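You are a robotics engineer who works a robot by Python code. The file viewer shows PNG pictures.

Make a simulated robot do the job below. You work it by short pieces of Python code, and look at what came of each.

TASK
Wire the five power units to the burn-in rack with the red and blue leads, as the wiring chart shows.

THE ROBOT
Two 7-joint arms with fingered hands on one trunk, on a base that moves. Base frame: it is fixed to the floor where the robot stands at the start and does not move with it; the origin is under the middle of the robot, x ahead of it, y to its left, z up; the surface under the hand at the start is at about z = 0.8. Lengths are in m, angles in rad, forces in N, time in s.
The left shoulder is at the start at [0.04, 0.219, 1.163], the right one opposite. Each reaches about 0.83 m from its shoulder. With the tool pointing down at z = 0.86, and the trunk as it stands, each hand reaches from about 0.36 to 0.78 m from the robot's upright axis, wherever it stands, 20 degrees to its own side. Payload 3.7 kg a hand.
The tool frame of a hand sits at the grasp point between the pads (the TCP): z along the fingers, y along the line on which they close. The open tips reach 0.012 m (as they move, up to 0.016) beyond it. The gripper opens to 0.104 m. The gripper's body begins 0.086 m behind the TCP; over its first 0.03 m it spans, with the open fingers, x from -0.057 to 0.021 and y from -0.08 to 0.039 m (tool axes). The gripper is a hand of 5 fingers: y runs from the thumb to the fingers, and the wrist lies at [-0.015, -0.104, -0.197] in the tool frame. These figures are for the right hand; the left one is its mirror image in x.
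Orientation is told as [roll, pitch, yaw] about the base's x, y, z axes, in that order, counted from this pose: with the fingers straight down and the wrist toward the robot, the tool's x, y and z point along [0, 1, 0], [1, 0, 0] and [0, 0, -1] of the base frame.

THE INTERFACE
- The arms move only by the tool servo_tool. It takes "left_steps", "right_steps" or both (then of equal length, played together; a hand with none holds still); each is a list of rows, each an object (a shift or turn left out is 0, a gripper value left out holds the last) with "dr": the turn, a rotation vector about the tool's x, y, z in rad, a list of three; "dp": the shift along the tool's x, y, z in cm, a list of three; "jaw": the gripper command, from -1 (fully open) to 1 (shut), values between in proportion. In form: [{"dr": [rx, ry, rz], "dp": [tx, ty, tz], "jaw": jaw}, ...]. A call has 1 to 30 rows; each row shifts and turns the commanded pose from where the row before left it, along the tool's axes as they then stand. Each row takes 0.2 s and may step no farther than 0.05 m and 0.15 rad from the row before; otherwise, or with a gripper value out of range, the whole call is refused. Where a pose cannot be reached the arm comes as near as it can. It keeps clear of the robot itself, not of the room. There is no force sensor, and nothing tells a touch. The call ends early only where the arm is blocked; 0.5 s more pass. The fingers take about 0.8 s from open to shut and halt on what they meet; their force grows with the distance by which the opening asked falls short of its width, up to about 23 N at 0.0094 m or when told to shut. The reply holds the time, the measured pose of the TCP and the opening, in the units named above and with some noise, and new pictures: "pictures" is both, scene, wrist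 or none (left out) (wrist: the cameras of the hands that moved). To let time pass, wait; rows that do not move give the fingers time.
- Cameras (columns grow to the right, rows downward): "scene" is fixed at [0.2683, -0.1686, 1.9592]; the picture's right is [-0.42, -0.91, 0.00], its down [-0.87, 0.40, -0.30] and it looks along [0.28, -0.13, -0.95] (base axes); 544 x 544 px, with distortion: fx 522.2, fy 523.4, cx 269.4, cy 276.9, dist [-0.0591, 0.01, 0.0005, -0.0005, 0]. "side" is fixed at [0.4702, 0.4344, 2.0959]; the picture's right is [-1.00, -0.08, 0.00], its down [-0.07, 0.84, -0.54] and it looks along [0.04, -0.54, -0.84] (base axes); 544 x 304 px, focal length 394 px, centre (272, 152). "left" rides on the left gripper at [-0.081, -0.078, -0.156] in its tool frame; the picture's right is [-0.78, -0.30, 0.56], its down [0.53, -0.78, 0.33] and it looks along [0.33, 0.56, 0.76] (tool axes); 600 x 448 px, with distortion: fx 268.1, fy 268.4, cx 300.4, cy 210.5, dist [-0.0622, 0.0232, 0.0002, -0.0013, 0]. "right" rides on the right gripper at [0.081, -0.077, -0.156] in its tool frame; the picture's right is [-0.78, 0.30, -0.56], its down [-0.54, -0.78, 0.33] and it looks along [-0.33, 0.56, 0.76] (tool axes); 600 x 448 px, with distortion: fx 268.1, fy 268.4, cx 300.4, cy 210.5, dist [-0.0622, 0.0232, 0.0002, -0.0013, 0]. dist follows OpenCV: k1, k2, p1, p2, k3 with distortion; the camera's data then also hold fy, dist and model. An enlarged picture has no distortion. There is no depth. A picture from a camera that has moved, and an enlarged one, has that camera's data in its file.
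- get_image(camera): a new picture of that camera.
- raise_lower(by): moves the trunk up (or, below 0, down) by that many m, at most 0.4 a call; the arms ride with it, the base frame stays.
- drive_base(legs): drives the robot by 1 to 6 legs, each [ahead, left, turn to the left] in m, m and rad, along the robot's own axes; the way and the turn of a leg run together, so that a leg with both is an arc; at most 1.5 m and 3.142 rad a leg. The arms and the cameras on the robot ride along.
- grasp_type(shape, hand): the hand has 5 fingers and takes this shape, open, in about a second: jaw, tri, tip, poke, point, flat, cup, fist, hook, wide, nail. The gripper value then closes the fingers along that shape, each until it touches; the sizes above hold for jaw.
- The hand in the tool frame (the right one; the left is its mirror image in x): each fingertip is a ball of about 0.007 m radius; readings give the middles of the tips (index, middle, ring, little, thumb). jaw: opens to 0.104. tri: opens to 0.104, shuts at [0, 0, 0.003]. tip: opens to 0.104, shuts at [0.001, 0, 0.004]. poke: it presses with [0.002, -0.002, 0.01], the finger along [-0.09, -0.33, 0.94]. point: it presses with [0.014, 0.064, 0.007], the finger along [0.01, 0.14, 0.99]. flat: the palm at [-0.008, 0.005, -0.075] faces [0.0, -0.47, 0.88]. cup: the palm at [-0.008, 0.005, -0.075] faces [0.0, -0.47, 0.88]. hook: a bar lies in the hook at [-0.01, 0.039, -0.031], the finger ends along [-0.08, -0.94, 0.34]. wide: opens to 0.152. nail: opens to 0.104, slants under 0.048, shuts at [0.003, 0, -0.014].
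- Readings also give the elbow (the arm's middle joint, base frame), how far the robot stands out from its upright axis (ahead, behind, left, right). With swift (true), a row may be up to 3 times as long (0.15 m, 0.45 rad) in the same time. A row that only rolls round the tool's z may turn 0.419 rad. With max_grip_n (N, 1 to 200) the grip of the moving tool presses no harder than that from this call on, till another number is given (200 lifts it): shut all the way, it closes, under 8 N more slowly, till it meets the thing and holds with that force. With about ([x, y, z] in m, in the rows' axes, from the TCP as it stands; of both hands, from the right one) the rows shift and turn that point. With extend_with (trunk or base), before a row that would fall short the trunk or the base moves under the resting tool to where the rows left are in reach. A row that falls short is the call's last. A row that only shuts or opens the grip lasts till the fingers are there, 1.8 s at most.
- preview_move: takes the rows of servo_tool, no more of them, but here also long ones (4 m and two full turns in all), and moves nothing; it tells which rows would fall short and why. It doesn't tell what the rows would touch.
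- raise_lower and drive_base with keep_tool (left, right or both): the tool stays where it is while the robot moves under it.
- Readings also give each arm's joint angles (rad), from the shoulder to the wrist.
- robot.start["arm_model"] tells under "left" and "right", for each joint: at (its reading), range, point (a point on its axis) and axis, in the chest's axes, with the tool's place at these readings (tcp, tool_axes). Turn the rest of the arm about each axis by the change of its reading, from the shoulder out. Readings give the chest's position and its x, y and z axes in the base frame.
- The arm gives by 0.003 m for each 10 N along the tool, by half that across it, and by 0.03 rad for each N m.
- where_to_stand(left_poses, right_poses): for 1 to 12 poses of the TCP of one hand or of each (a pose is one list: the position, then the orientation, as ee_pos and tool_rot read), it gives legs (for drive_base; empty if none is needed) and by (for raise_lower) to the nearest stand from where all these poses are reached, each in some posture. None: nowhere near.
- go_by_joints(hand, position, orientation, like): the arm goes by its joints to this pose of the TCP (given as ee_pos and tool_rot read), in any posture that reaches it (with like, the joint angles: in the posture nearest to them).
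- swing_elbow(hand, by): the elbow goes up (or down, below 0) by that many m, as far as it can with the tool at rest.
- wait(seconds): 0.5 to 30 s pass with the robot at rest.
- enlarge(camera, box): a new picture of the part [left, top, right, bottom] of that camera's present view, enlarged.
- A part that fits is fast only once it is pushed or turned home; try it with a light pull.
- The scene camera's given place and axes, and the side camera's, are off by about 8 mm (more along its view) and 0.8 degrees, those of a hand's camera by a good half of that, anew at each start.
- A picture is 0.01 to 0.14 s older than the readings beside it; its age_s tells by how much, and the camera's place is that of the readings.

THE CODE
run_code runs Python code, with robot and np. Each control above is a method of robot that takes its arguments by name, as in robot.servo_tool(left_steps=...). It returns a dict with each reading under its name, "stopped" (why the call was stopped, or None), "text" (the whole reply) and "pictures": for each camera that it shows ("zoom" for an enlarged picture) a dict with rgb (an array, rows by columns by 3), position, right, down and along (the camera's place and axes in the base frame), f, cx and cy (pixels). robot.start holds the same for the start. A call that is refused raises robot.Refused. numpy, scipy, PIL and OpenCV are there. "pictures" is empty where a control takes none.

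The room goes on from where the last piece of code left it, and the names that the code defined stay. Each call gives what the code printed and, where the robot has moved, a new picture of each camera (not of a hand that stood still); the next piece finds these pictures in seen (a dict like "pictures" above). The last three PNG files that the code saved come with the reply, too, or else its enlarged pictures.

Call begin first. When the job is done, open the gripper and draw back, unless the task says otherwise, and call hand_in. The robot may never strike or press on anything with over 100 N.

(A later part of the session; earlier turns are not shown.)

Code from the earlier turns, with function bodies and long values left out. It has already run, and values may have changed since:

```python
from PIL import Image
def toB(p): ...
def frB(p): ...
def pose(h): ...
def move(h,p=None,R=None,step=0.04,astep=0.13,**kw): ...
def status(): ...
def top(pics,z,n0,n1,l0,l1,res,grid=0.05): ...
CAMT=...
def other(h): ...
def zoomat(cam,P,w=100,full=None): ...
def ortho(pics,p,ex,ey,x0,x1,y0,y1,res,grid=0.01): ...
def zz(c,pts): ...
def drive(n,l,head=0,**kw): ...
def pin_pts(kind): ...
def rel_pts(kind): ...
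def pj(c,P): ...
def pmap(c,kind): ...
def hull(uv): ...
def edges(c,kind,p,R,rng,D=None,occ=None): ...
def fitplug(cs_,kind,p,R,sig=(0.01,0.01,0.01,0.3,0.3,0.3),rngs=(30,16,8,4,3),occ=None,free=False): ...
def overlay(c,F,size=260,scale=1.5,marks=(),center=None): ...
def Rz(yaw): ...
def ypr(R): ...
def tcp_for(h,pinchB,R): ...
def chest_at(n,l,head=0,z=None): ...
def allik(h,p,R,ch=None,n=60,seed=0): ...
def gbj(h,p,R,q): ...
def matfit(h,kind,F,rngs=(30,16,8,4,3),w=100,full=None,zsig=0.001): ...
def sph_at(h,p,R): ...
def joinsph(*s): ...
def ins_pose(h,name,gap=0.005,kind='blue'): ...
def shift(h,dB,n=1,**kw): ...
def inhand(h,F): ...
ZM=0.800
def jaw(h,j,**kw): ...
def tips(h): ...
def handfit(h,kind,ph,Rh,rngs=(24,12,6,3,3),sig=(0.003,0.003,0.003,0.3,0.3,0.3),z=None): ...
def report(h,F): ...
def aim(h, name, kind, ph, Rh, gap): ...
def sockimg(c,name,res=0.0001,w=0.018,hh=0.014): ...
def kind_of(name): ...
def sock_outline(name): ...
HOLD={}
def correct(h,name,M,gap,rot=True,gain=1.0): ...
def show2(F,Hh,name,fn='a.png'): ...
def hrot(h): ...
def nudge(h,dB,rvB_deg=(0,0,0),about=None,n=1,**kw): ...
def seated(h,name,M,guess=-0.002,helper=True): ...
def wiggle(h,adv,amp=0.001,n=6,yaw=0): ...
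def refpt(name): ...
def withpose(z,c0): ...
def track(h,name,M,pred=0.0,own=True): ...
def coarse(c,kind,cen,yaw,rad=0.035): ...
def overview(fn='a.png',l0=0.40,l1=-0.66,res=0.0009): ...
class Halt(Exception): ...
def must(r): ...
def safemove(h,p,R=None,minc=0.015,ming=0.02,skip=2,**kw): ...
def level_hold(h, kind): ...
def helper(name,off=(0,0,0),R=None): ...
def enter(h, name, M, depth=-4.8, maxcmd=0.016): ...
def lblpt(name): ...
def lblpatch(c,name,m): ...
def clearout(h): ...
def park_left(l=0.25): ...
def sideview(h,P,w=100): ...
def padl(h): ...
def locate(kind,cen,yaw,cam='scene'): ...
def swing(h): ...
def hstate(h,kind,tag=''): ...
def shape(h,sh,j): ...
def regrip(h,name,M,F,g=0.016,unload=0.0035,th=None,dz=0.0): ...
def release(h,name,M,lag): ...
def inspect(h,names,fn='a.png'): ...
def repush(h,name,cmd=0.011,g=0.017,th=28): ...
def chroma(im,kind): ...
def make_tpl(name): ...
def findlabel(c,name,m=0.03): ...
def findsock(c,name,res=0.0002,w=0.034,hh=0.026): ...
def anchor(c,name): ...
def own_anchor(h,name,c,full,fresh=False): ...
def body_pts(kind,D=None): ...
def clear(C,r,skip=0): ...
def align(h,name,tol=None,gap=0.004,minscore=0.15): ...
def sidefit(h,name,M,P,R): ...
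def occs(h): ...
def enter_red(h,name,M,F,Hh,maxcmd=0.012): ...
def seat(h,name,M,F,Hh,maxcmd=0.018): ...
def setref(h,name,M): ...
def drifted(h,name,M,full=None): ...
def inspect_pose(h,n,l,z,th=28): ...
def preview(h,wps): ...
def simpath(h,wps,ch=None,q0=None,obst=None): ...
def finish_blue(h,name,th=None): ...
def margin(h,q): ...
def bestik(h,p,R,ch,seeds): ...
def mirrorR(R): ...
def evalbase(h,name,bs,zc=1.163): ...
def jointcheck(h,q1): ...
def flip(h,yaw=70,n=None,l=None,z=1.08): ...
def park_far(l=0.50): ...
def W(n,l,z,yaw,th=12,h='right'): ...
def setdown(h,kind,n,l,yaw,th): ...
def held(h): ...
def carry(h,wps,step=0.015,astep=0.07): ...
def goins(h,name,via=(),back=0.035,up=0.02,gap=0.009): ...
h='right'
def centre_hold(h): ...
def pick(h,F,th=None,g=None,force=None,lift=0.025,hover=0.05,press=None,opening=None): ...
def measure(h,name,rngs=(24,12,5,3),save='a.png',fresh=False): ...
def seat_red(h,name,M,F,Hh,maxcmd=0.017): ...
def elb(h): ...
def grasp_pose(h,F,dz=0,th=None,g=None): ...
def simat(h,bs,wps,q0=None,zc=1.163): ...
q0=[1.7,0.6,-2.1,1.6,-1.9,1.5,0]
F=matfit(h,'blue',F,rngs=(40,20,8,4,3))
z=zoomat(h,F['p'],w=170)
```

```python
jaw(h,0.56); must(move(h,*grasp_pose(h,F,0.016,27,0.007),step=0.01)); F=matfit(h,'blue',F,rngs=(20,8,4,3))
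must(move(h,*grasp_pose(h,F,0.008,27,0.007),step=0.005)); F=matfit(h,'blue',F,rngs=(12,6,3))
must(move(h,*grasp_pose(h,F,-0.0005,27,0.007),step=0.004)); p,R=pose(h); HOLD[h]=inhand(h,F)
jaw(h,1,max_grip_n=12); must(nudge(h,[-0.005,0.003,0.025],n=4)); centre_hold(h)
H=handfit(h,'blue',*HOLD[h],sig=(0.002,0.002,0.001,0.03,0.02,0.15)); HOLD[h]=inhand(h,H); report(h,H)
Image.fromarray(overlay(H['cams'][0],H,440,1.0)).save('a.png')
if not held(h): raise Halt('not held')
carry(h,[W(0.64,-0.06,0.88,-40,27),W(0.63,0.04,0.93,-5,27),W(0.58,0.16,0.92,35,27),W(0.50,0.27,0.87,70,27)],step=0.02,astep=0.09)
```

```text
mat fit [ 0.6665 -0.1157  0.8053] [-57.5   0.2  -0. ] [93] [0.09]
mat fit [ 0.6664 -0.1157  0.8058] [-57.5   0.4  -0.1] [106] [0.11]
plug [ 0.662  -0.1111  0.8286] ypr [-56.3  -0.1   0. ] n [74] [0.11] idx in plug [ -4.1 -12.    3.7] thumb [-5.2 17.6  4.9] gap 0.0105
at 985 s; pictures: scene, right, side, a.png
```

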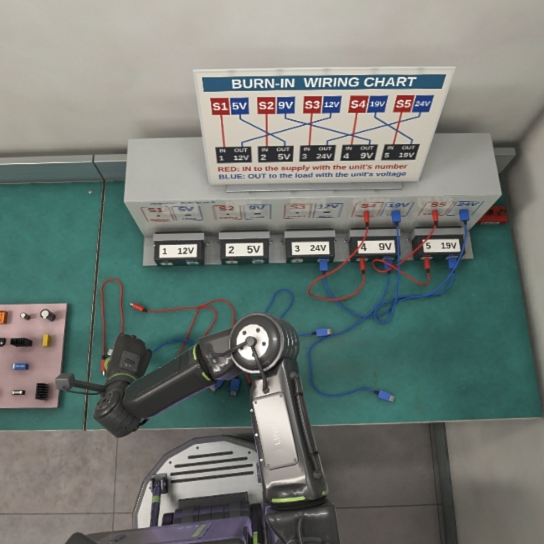

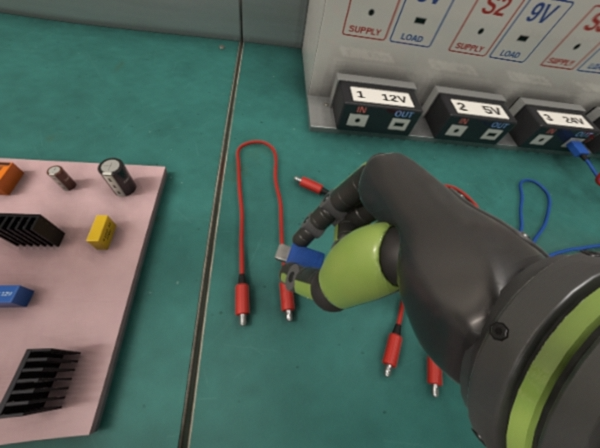

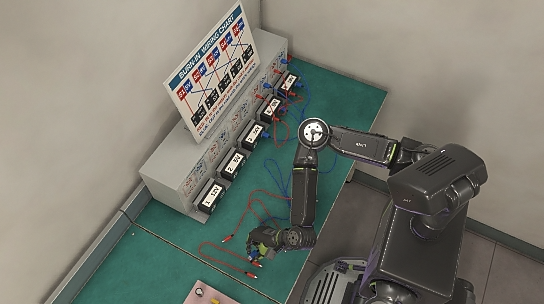

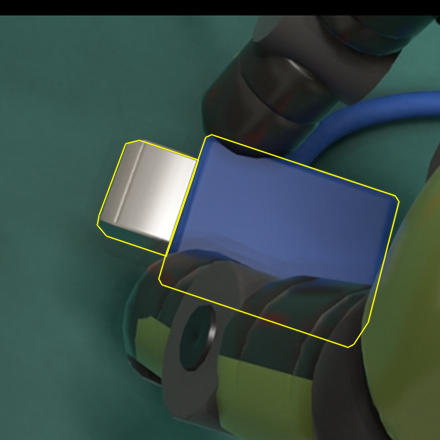

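```python
H=handfit(h,'blue',*HOLD[h],rngs=(40,24,12,6,3),sig=(0.003,0.003,0.002,0.1,0.3,0.3)); HOLD[h]=inhand(h,H); report(h,H)
Image.fromarray(overlay(H['cams'][0],H,440,1.0)).save('a.png')
zs=[zoomat('scene',frB([0.53,0.12,0.805]),w=150)]
Image.fromarray(top(zs,0.803,0.38,0.70,0.33,-0.06,0.0006,0.05)).save('b.png')
Image.fromarray(zoomat('left',frB([0.52,0.15,0.83]),w=200)['rgb']).save('c.png')
```

```text
plug [0.5019 0.2755 0.867 ] ypr [71.2 -1.7  1. ] n [86] [0.07] idx in plug [ -5.3 -12.8   2.7] thumb [-5.4 14.9  4. ] gap 0.0096
at 985 s; pictures: a.png, b.png, c.png
```

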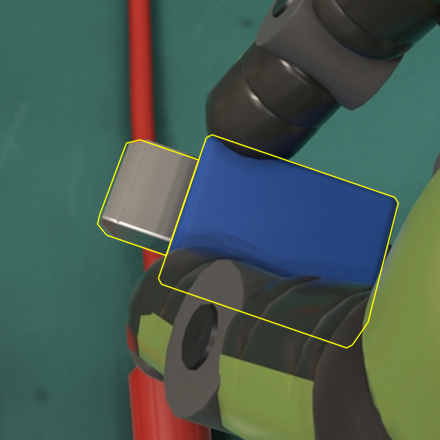

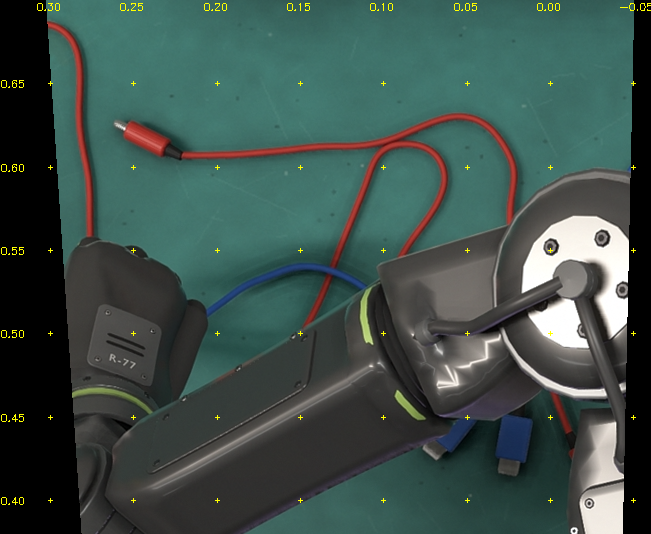

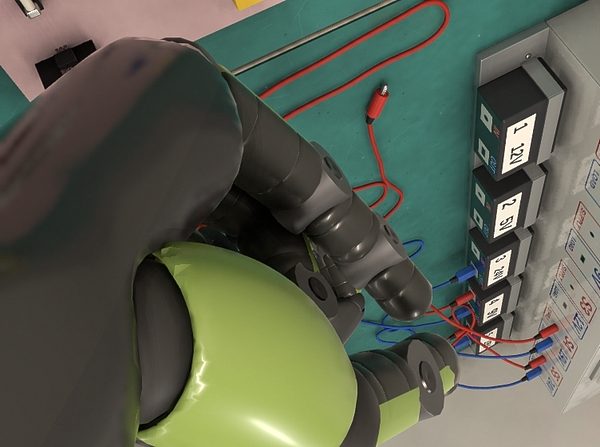

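```python
simpath(h,[W(0.465,0.23,0.82,95,27)])
setdown(h,'blue',0.47,0.228,95,27)
safemove(h,*W(0.52,0.15,0.97,50,25),skip=0); safemove(h,*W(0.55,-0.25,1.02,0,20),skip=0)
overview(l0=0.36,l1=-0.36,res=0.0007)
```

```text
[0.47 0.23 0.82] (0.0354, 'table') 0.28 0.0 [ 1.58  0.19 -2.2   2.04 -2.79  1.07 -0.56]
at 997 s; pictures: scene, right, side, a.png
```

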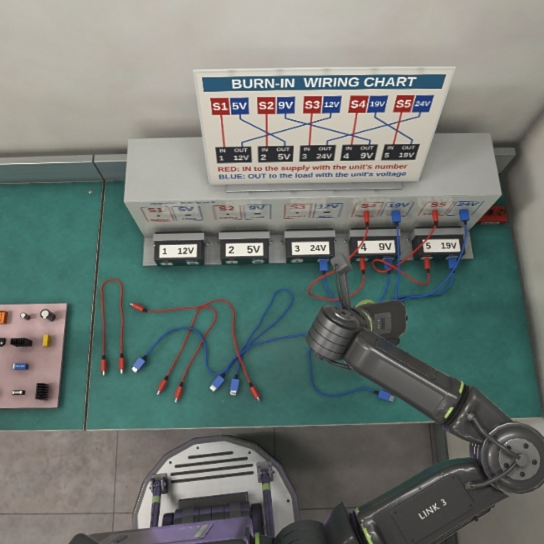

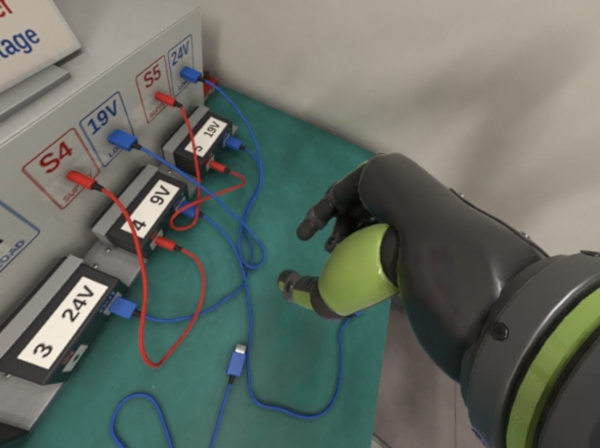

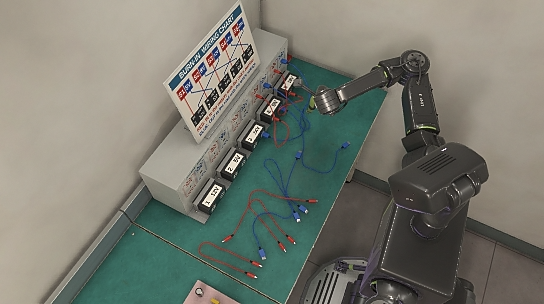

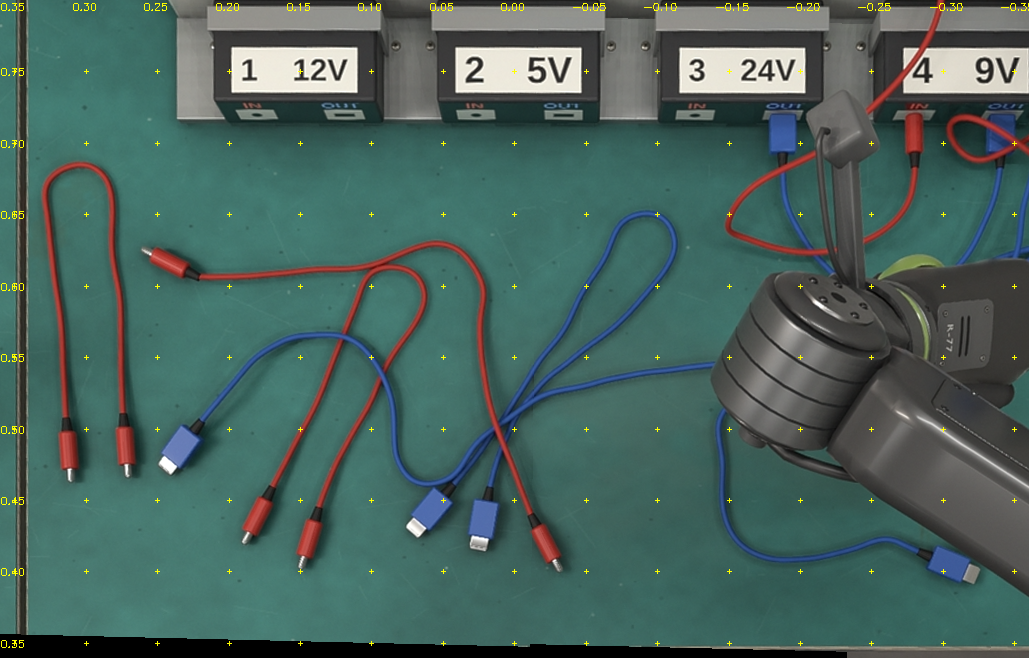

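```python
shape(h,'nail',0.62); TH=20
for bs in[(0.087,0.11,5),(0.11,0.10,5),(0.125,0.09,5),(0.13,0.08,0),(0.14,0.05,8)]:
    print(bs,'leg',round(np.hypot(0.39-bs[0],0.326-bs[1]),3),evalbase(h,'IN3',bs),evalbase(h,'S3',bs))
    simat(h,bs,[W(0.617,0.243,0.86,65,20),W(0.617,0.243,0.806,65,20),W(0.64,0.05,0.87,10,20),W(0.698,-0.125,0.83,-2,20)],q0)
```

```text
(0.087, 0.11, 5) leg 0.372 (0.35, 0.58) (0.42, 0.52)
    [0.62 0.24 0.85] (0.0572, 'units') err 0.0 margin 0.32 [ 1.66 -0.08 -2.16  1.43 -2.19  1.13 -0.65] elb [ 0.46 -0.03  1.18]
    [0.62 0.24 0.79] (0.0064, 'table') err 0.0 margin 0.28 [ 1.54 -0.12 -2.22  1.33 -2.28  1.08 -0.61] elb [ 0.45 -0.02  1.14]
    [0.64 0.05 0.86] (0.0128, 'table') err 0.0 margin 0.43 [ 1.65  0.15 -2.12  1.46 -1.93  1.58 -0.16] elb [ 0.46 -0.1   1.18]
    [ 0.7  -0.13  0.82] (-0.0009, 'units') err 0.0 margin 0.35 [ 1.59  0.43 -2.22  1.29 -1.98  1.4  -0.29] elb [ 0.45 -0.19  1.16]
(0.11, 0.1, 5) leg 0.36 (0.33, 0.59) (0.42, 0.56)
    [0.62 0.24 0.85] (0.0572, 'units') err 0.0 margin 0.29 [ 1.67 -0.12 -2.15  1.48 -2.19  1.17 -0.59] elb [ 0.48 -0.03  1.18]
    [0.62 0.24 0.79] (0.0064, 'table') err 0.0 margin 0.25 [ 1.55 -0.15 -2.22  1.38 -2.28  1.12 -0.55] elb [ 0.47 -0.02  1.14]
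    [0.64 0.05 0.86] (0.0128, 'table') err 0.0 margin 0.4 [ 1.66  0.13 -2.12  1.53 -1.91  1.61 -0.08] elb [ 0.49 -0.11  1.18]
    [ 0.7  -0.13  0.82] (-0.0009, 'units') err 0.0 margin 0.34 [ 1.61  0.44 -2.23  1.4  -1.99  1.43 -0.2 ] elb [ 0.47 -0.21  1.16]
(0.125, 0.09, 5) leg 0.355 (0.33, 0.55) (0.41, 0.56)
    [0.62 0.24 0.85] (0.0572, 'units') err 0.0 margin 0.26 [ 1.66 -0.14 -2.14  1.49 -2.2   1.21 -0.57] elb [ 0.49 -0.03  1.18]
    [0.62 0.24 0.79] (0.0064, 'table') err 0.0 margin 0.22 [ 1.54 -0.18 -2.21  1.39 -2.28  1.16 -0.53] elb [ 0.49 -0.02  1.14]
    [0.64 0.05 0.86] (0.0128, 'table') err 0.0 margin 0.36 [ 1.65  0.12 -2.1   1.56 -1.91  1.65 -0.04] elb [ 0.5  -0.11  1.18]
    [ 0.7  -0.13  0.82] (-0.0009, 'units') err 0.0 margin 0.35 [ 1.61  0.44 -2.22  1.46 -2.    1.47 -0.15] elb [ 0.49 -0.22  1.16]
(0.13, 0.08, 0) leg 0.358 (0.37, 0.49) (0.41, 0.53)
    [0.62 0.24 0.85] (0.0572, 'units') err 0.0001 margin 0.14 [ 1.63 -0.26 -2.11  1.39 -2.18  1.19 -0.63] elb [ 0.47 -0.04  1.17]
    [0.62 0.24 0.79] (0.0064, 'table') err 0.0 margin 0.1 [ 1.51 -0.3  -2.2   1.29 -2.26  1.14 -0.6 ] elb [ 0.47 -0.03  1.13]
    [0.64 0.05 0.86] (0.0128, 'table') err 0.0 margin 0.36 [ 1.62 -0.01 -2.07  1.46 -1.92  1.65 -0.1 ] elb [ 0.49 -0.12  1.17]
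    [ 0.7  -0.13  0.82] (-0.0009, 'units') err 0.0 margin 0.38 [ 1.58  0.31 -2.18  1.38 -1.99  1.48 -0.19] elb [ 0.48 -0.22  1.16]
(0.14, 0.05, 8) leg 0.372 (0.35, 0.54) (0.35, 0.54)
    [0.62 0.24 0.85] (0.0572, 'units') err 0.0 margin 0.2 [ 1.65 -0.2  -2.13  1.43 -2.16  1.25 -0.54] elb [ 0.5  -0.04  1.18]
    [0.62 0.24 0.79] (0.0064, 'table') err 0.0 margin 0.16 [ 1.53 -0.24 -2.2   1.33 -2.23  1.2  -0.51] elb [ 0.5  -0.03  1.14]
    [0.64 0.05 0.86] (0.0128, 'table') err 0.0 margin 0.32 [ 1.63  0.07 -2.08  1.54 -1.87  1.69  0.03] elb [ 0.53 -0.12  1.17]
    [ 0.7  -0.13  0.82] (-0.0009, 'units') err 0.0 margin 0.35 [ 1.61  0.43 -2.21  1.54 -1.97  1.53 -0.05] elb [ 0.52 -0.23  1.17]
at 1000 s; pictures: scene, right, side
```

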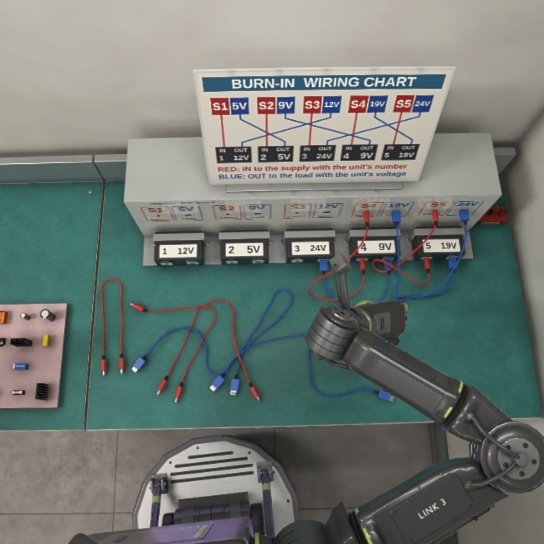

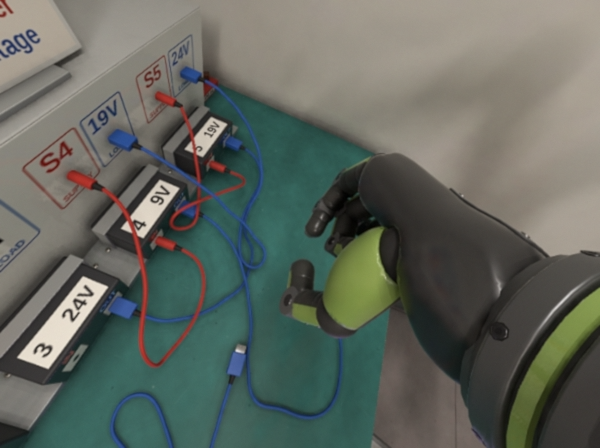

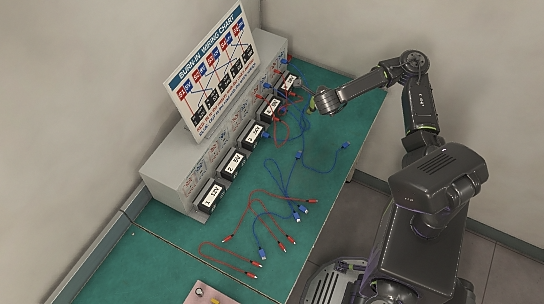

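```python
F=locate('red',[0.617,0.243],65)
safemove(h,*W(0.58,0.05,0.98,30,20),skip=0); safemove(h,*grasp_pose(h,F,0.08,20,0.0135),skip=0)
H=pick(h,F,th=20,force=5,press=0.0018,g=0.0135,opening=0.62); print(tips(h))
```

```text
located [0.6218 0.2527 0.8058] [63.3 -0.  -0. ] [53] [0.27]
mat fit [0.622  0.2528 0.806 ] [63.2 -0.2  0. ] [103] [0.13]
mat fit [0.6222 0.2519 0.8053] [63.4 -0.3  0. ] [127] [0.36]
pad-shoulder in plug axes [-14.3   0.3   1.4] pad z 0.8069
plug [0.6208 0.2516 0.8287] ypr [65.1 -0.7  0. ] n [85] [0.32] idx in plug [-14.5 -10.8   0.4] thumb [-14.   12.3   3.1] gap 0.007
gap 0.0070 idx [ 0.003   0.0097 -0.0125] th [ 0.0037 -0.0134 -0.0152]
at 1010 s; pictures: scene, right, side, a.png
```

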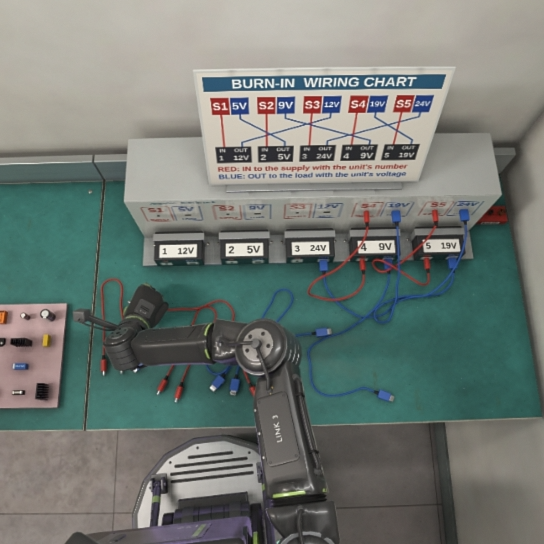

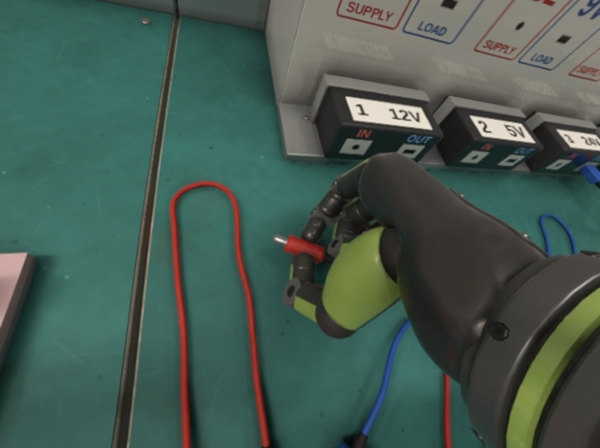

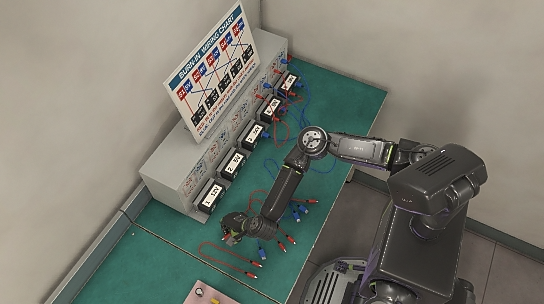

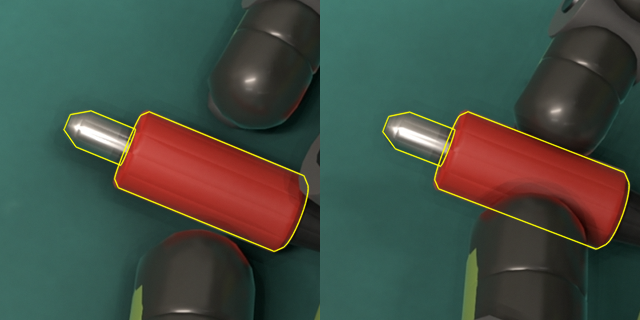

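```python
carry(h,[W(0.645,0.21,0.86,40,20),W(0.66,0.12,0.895,15,20),W(0.665,0.02,0.90,0,20)],step=0.015,astep=0.06)
H=handfit(h,'red',*HOLD[h],sig=(0.002,0.002,0.001,0.03,0.05,0.15)); HOLD[h]=inhand(h,H); report(h,H)
carry(h,[W(0.665,-0.06,0.875,0,20),W(0.665,-0.085,0.84,0,20)],step=0.012,astep=0.06)
H=handfit(h,'red',*HOLD[h],sig=(0.002,0.002,0.001,0.03,0.05,0.15)); HOLD[h]=inhand(h,H); report(h,H)
Image.fromarray(overlay(H['cams'][0],H,440,1.0)).save('a.png')
```

```text
plug [0.6784 0.0234 0.8974] ypr [ 3.6 -2.7 -0.1] n [84] [0.38] idx in plug [-14.3 -10.9   2.2] thumb [-13.8  11.9   3.1] gap 0.0074
plug [ 0.6813 -0.0825  0.8405] ypr [ 4.3 -3.9  0.2] n [81] [0.42] idx in plug [-16.5 -11.3   2.6] thumb [-15.6  11.5   3.5] gap 0.0074
at 1020 s; pictures: scene, right, side, a.png
```

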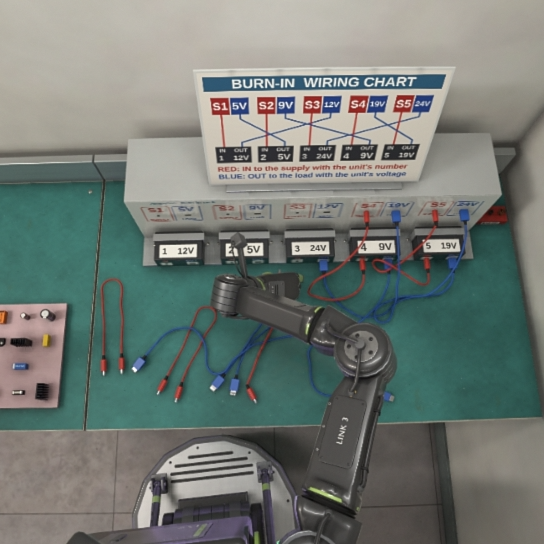

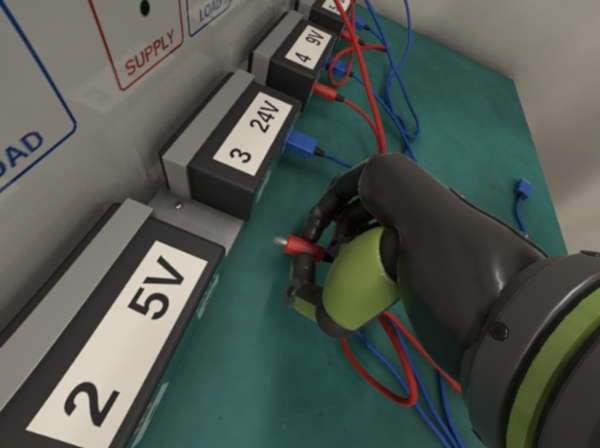

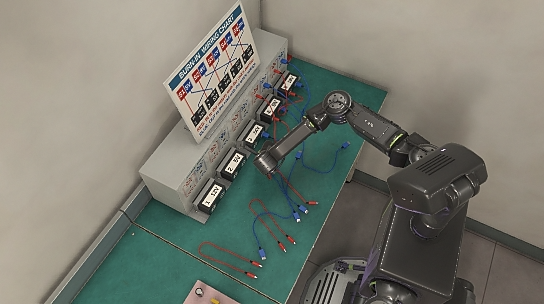

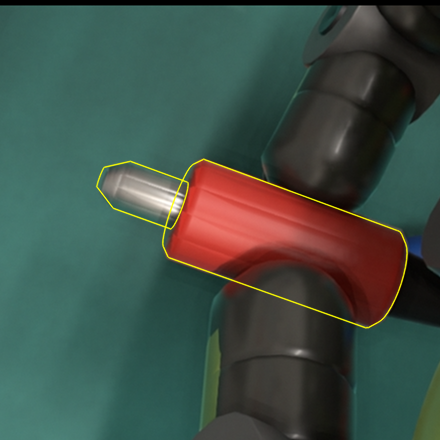

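```python
name='IN3'
def flat_hold(h,deeper=0.003):
    # a single view tells pitch and depth badly: take the plug level and a little farther from the camera
    p,R=pose(h); ph,Rh=HOLD[h]; y=ypr(R@Rh)[0]; u=ph-CAMT[h][0]; u/=np.linalg.norm(u)
    HOLD[h]=(ph+deeper*u,R.T@Rz(y))
flat_hold(h)
goins(h,name,back=0.018,up=0.006)
helper(name)
M=align(h,name)
```

```text
anchor score 0.52 [-0.5  0.7 -0.4]
plug [ 0.6929 -0.125   0.8286] ypr [-2.3 -0.3 -0.2] n [69] [0.6] idx in plug [-14.7 -10.8   3.5] thumb [-14.8  12.    4.6] gap 0.0074
IN3  tip [-10.12  -0.87  -0.29] ypr [-1.2 -0.1 -0.2] n [63, 13] [0.78, 1.89] shifts [ 0.3  1.7 -1. ] [-0.8  0.6 -1.6] [0.5, 0.37] ph [14.8 -0.5 -5.9]
IN3  tip [-5.47  0.7  -0.14] ypr [-2.3  0.3 -0.2] n [63, 7] [0.62, 2.18] shifts [ 1.   1.2 -0.6] [-0.8  0.6 -1.7] [0.5, 0.32] ph [14.6 -0.8 -5.1]
IN3  tip [-3.97  0.17  0.49] ypr [-2.8  0.4 -0.3] n [57, 24] [0.99, 0.77] shifts [-0.4  2.5 -1.6] [-0.9  0.5 -1.5] [0.5, 0.29] ph [16.6  0.4 -4.7]
at 1027 s; pictures: scene, right, left, side, a.png
```

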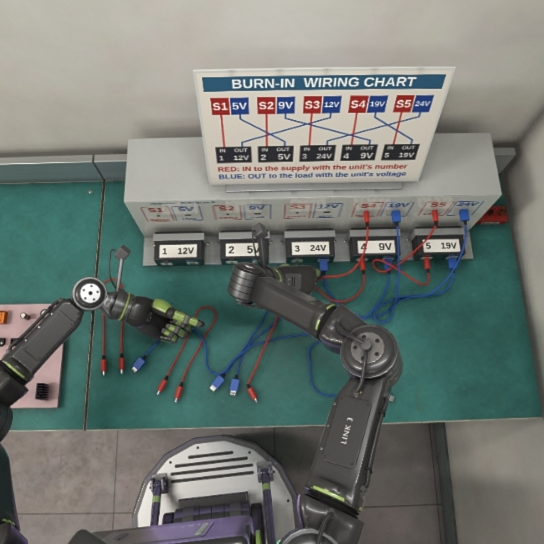

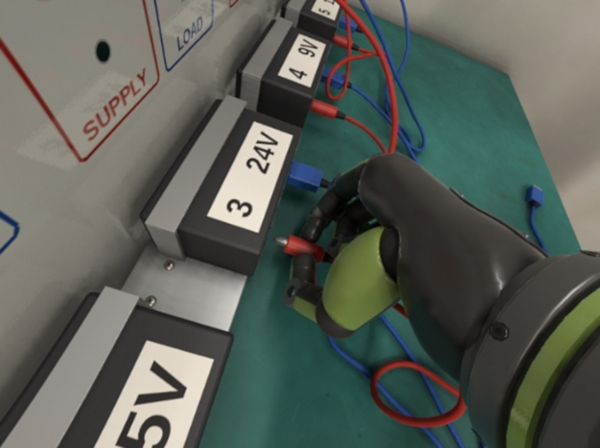

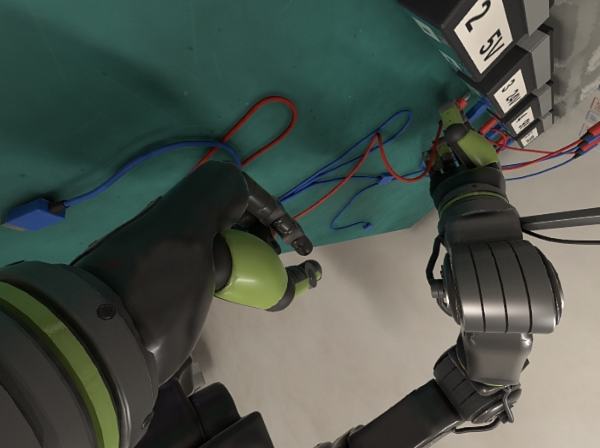

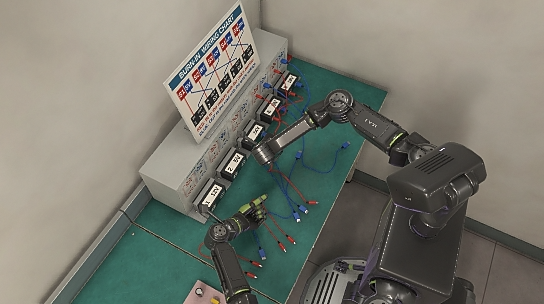

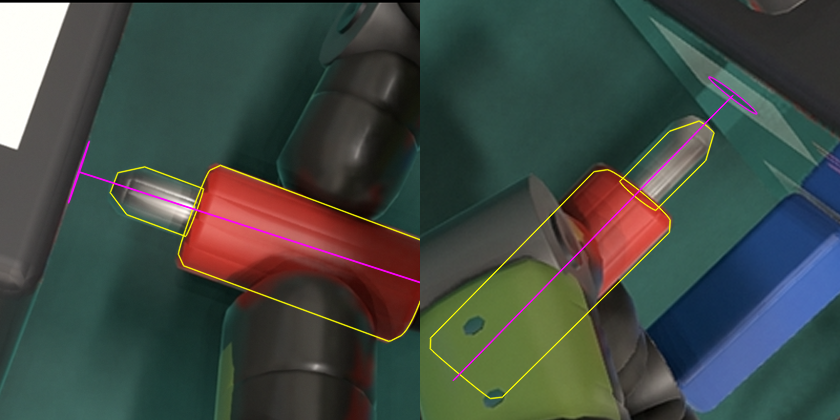

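```python
F,Hh=track(h,name,M); F,Hh=enter_red(h,name,M,F,Hh)
```

```text
sh [-13.1   0.6   0. ] pitch 0.8 [30] drift [-0. -0.  0.] | own yaw -2.4 pad-sh [-16.    1.7   4.5] [55] | tcp [ 685.2 -125.4  819.4] gap 0.0074
  sh [-8.   0.6  0.2] pitch 0.5 [31] drift [-0.1  0.   0.1] | own yaw -2.9 pad-sh [-14.2   1.1   4.4] [61] | tcp [ 690.6 -124.7  818.4] gap 0.0072
  sh [-7.8  0.5 -0. ] pitch -0.2 [31] drift [-0.1  0.   0.1] | own yaw -3.2 pad-sh [-14.4   0.9   4.3] [56] | tcp [ 690.7 -124.8  818.4] gap 0.006
  sh [-7.1  0.5  0.1] pitch 0.5 [35] drift [-0.3  0.1  0.3] | own yaw -2.7 pad-sh [-15.3  -1.1   4.5] [61] | tcp [ 691.6 -125.6  819.9] gap 0.0053
  sh [-6.4  0.5 -0.1] pitch -0.3 [28] drift [-0.2  0.1  0.2] | own yaw -1.6 pad-sh [-13.7  -0.7   4.2] [58] | tcp [ 694.2 -126.3  818.6] gap 0.0046
  sh [-5.4  0.4  0.1] pitch 0.4 [28] drift [-0.4  0.1  0.4] | own yaw 0.1 pad-sh [-12.8   1.4   3.8] [55] | tcp [ 695.2 -125.4  818.5] gap 0.0046
  sh [-4.8  0.4  0.2] pitch 0.7 [26] drift [-0.6  0.1  0.5] | own yaw -0.9 pad-sh [-12.3   0.1   3.8] [62] | tcp [ 696.8 -125.6  818.2] gap 0.0046
at 1031 s; pictures: scene, right, side, a.png
```

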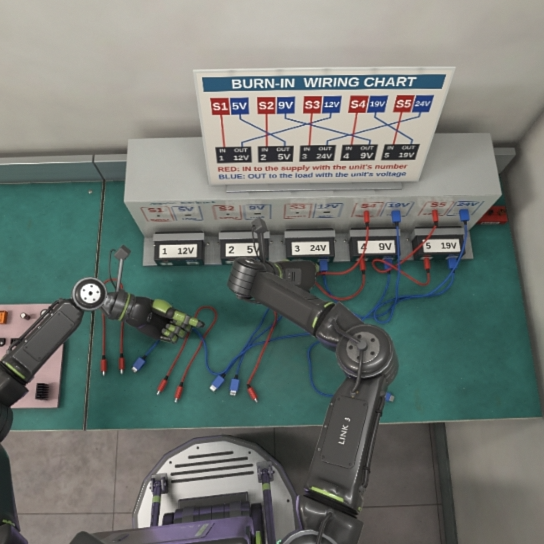

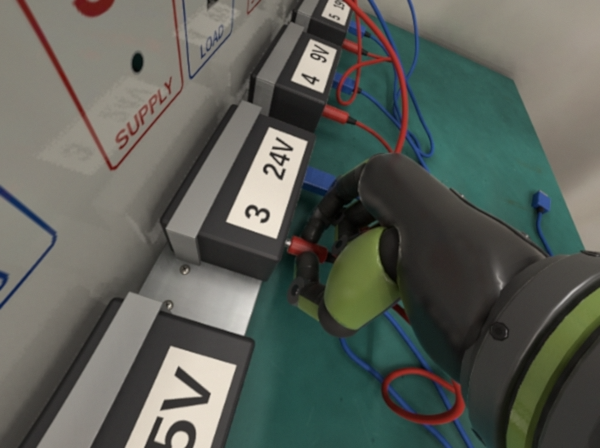

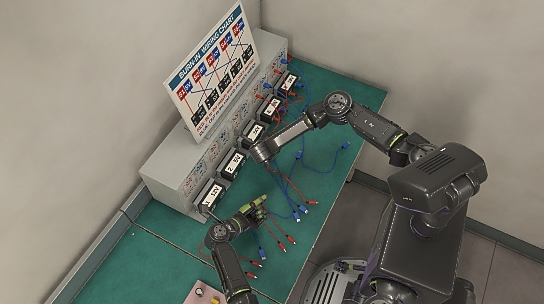

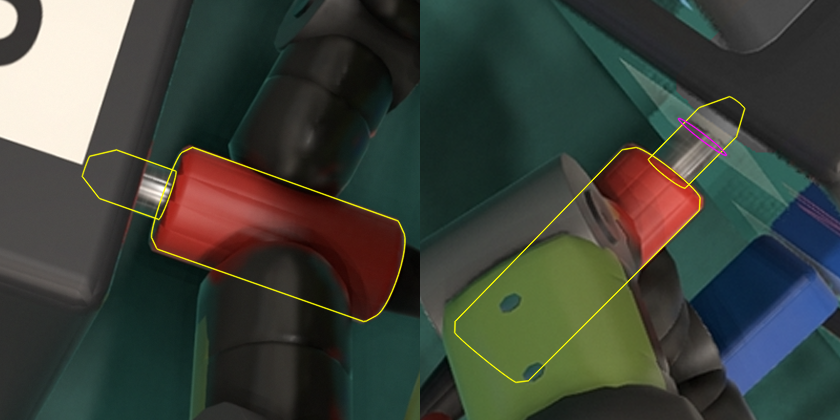

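```python
F,Hh=regrip(h,name,M,F,g=0.0165,unload=0.003,th=19,dz=0.0045+toB(M['d0'])[2]); print(tips(h))
F,Hh,lag=seat_red(h,name,M,F,Hh)
if F['sh'][0]<-1.2: raise Halt('not seated')
release(h,name,M,lag); F,_=track(h,name,M,own=False)
Image.fromarray(overlay(F['cams'][0],F,250,2.0,marks=[sock_outline(name)])).save('a.png')
clearout(h)
```

```text
sh [-4.8  0.4  0.5] pitch 2.0 [44] drift [-0.1  0.1 -0.1] | own yaw -0.8 pad-sh [-16.   -1.9   0.5] [145] | tcp [ 691.9 -128.5  815.3] gap 0.0237
  sh [-4.9  0.3  0.6] pitch 2.4 [39] drift [ 0.1  0.  -0.2] | own yaw 0.6 pad-sh [-14.8  -2.5   0.8] [62] | tcp [ 692.2 -127.8  816. ] gap 0.0049
gap 0.0049 idx [ 0.0045  0.0076 -0.014 ] th [ 0.003  -0.0126 -0.0163]
  sh [-5.   0.3  0.5] pitch 2.1 [37] drift [-0.6  0.3  0.3] | own yaw 2.1 pad-sh [-15.1  -2.1   0.9] [63] | tcp [ 692.5 -127.3  814.7] gap 0.0045
  sh [-4.5  0.2  0.4] pitch 1.1 [37] drift [-1.1  0.4  0.7] | own yaw 1.9 pad-sh [-15.9  -3.2   0.6] [84] | tcp [ 693.8 -129.1  816.4] gap 0.0042
  sh [-0.7 -0.   0.3] pitch 0.9 [46] drift [-0.2  0.1  0. ] | own yaw 1.8 pad-sh [-16.1  -1.5  -0. ] [64] | tcp [ 697.8 -126.8  815.2] gap 0.0041
  sh [ 1.1 -0.2  0.1] pitch 0.9 [38] drift [-0.9  0.3  0.6] | own yaw 0.7 pad-sh [-15.1  -2.3  -0.1] [71] | tcp [ 698.6 -126.9  815.9] gap 0.0041
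  sh [ 1.1 -0.2  0. ] pitch 0.7 [45] drift [-1.2  0.4  0.8] | own yaw 0.5 pad-sh [-14.4  -0.6  -0.5] [66] | tcp [ 699.2 -126.9  815.7] gap 0.0042
cmd 0.013 lag 8.1 gap 0.0042 idx [ 0.0041  0.0077 -0.0121] th [-0.0008 -0.012  -0.0163]
  sh [ 1.2 -0.3  0.1] pitch 0.3 [38] drift [-0.1  0.1 -0. ]  | tcp [ 695.9 -125.   819. ] gap 0.0247
at 1043 s; pictures: scene, right, side, b.png, a.png
```

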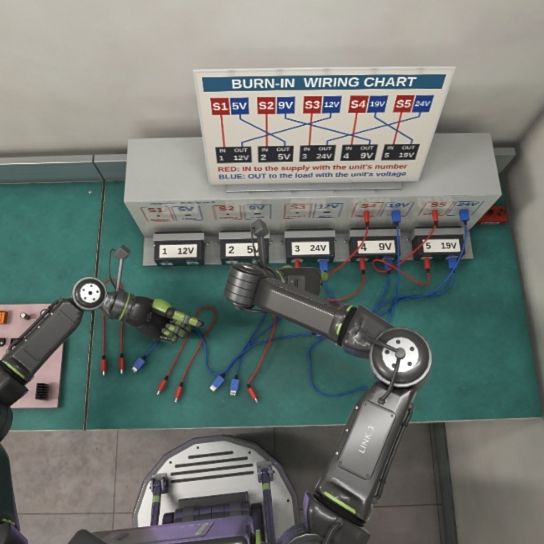

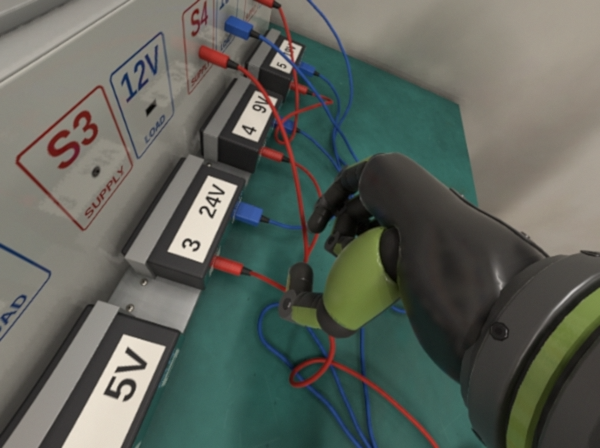

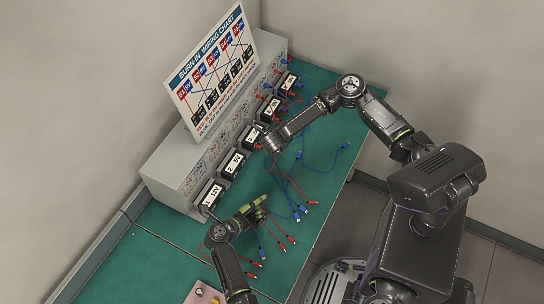

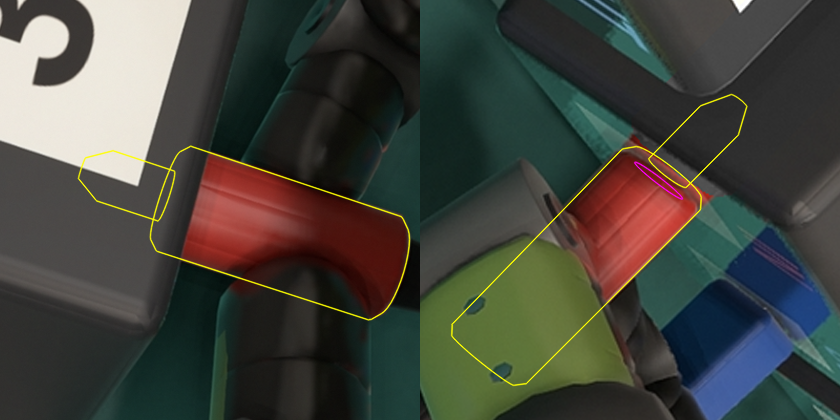

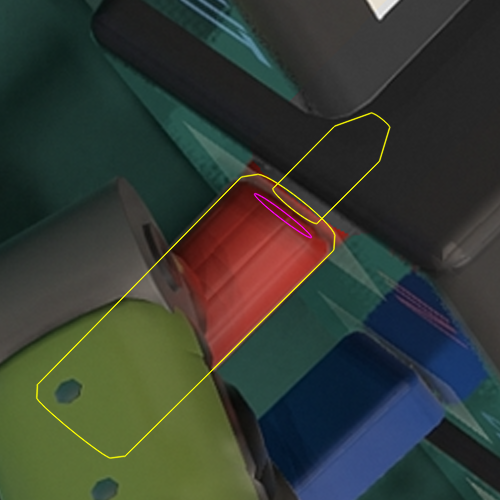

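```python
must(nudge('left',[-0.02,0.06,0.10],n=4)); park_far(0.55)
z=zoomat(h,frB([0.58,-0.07,0.82]),w=200); Image.fromarray(z['rgb']).save('b.png')
safemove(h,*W(0.58,-0.33,1.03,0,20),skip=0)
overview(l0=0.36,l1=-0.36,res=0.0007)
Image.fromarray(zoomat('side',frB([0.56,-0.06,0.82]),w=100)['rgb']).save('c.png')
```

```text
at 1050 s; pictures: scene, right, left, side, b.png, a.png, c.png
```

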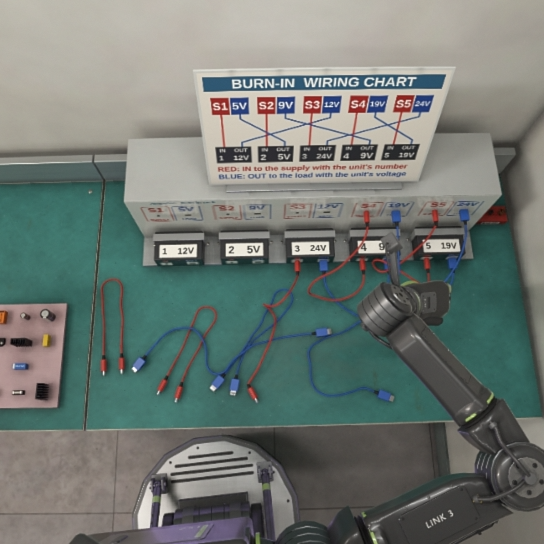

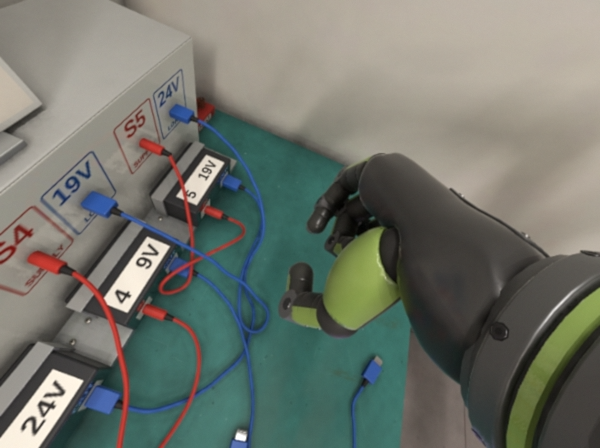

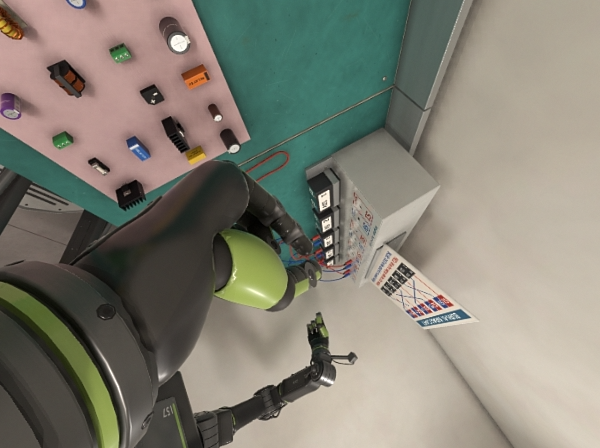

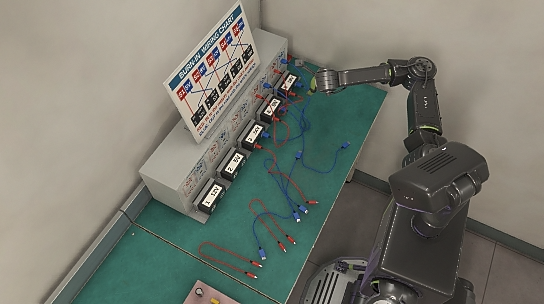

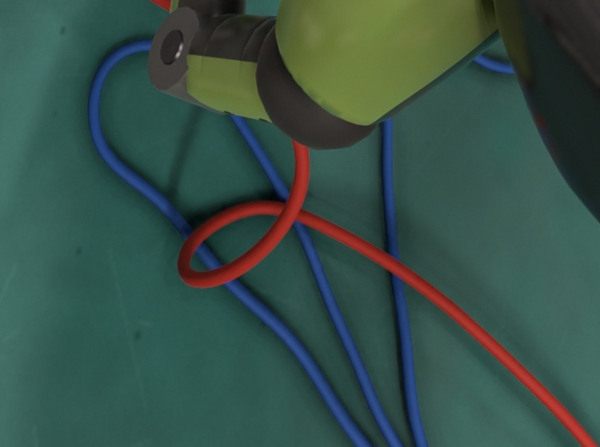

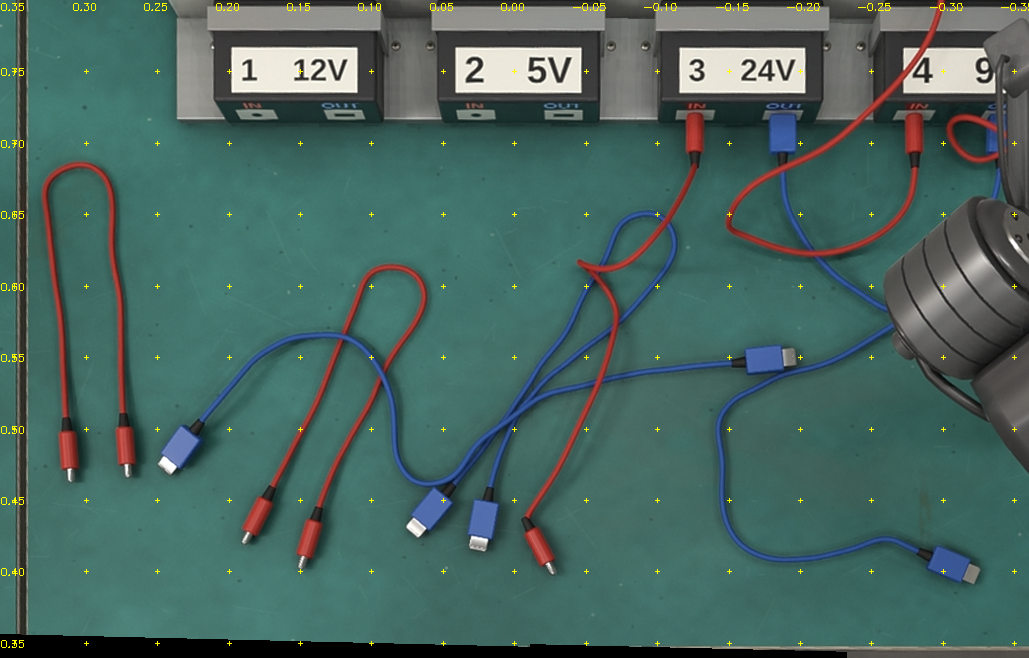

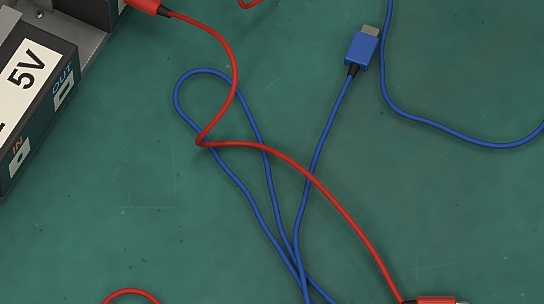

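```python
shape(h,'tip',0.66)
wps=[W(0.42,-0.05,0.90,-120,14),W(0.415,-0.018,0.806,-152,12),W(0.42,-0.09,0.83,-110,12),W(0.44,-0.17,0.83,-65,12),W(0.485,-0.225,0.81,-15,12)]
simat(h,(-0.01,0.16,0),wps,[1.5,0.5,-1.95,1.0,-1.0,1.8,1.2])
safemove(h,*W(0.58,-0.25,1.0,-20,20),skip=0)
drive(-0.01,0.16,0); status(); print(preview(h,[W(0.44,-0.15,0.95,-70,14)]+wps))
```

```text
[ 0.42 -0.05  0.9 ] (0.1198, 'table') err 0.0 margin 0.26 [ 1.6   0.56 -1.87  1.26 -0.93  1.75  1.26] elb [ 0.31 -0.21  1.17]
    [ 0.42 -0.02  0.81] (0.0261, 'table') err 0.0 margin 0.61 [ 1.41  0.65 -1.87  1.29 -0.89  1.31  1.58] elb [ 0.29 -0.23  1.12]
    [ 0.42 -0.09  0.83] (0.0296, 'table') err 0.0 margin 0.3 [ 1.49  0.57 -1.93  1.2  -1.07  1.71  0.98] elb [ 0.31 -0.21  1.14]
    [ 0.44 -0.17  0.83] (0.0501, 'table') err 0.0 margin 0.24 [ 1.57  0.62 -2.06  1.36 -1.46  1.77  0.34] elb [ 0.3  -0.23  1.16]
    [ 0.48 -0.22  0.81] (0.0301, 'table') err 0.0 margin 0.33 [ 1.65  0.76 -2.24  1.58 -1.97  1.48 -0.29] elb [ 0.27 -0.26  1.17]
left B [0.5372 0.5506 1.0825] z [ 0.33 -0.93  0.18] x [-0.93 -0.36 -0.12] gap 0.0075 tip elb [0.155 0.669 1.123] q [ 1.23  1.2  -1.07  1.06  2.46 -1.4   1.63]
right B [ 0.4522 -0.2447  1.0041] z [ 0.31 -0.15 -0.94] x [ 0.85 -0.4   0.34] gap 0.018 tip elb [ 0.208 -0.317  1.215] q [ 1.92  1.   -1.93  1.87 -1.92  1.99 -0.26]
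base B [-0.0121  0.1578] head 0.3 chest z 1.1576 t 1057.3
every row is in reach
at 1057 s; pictures: scene, right, left, side
```

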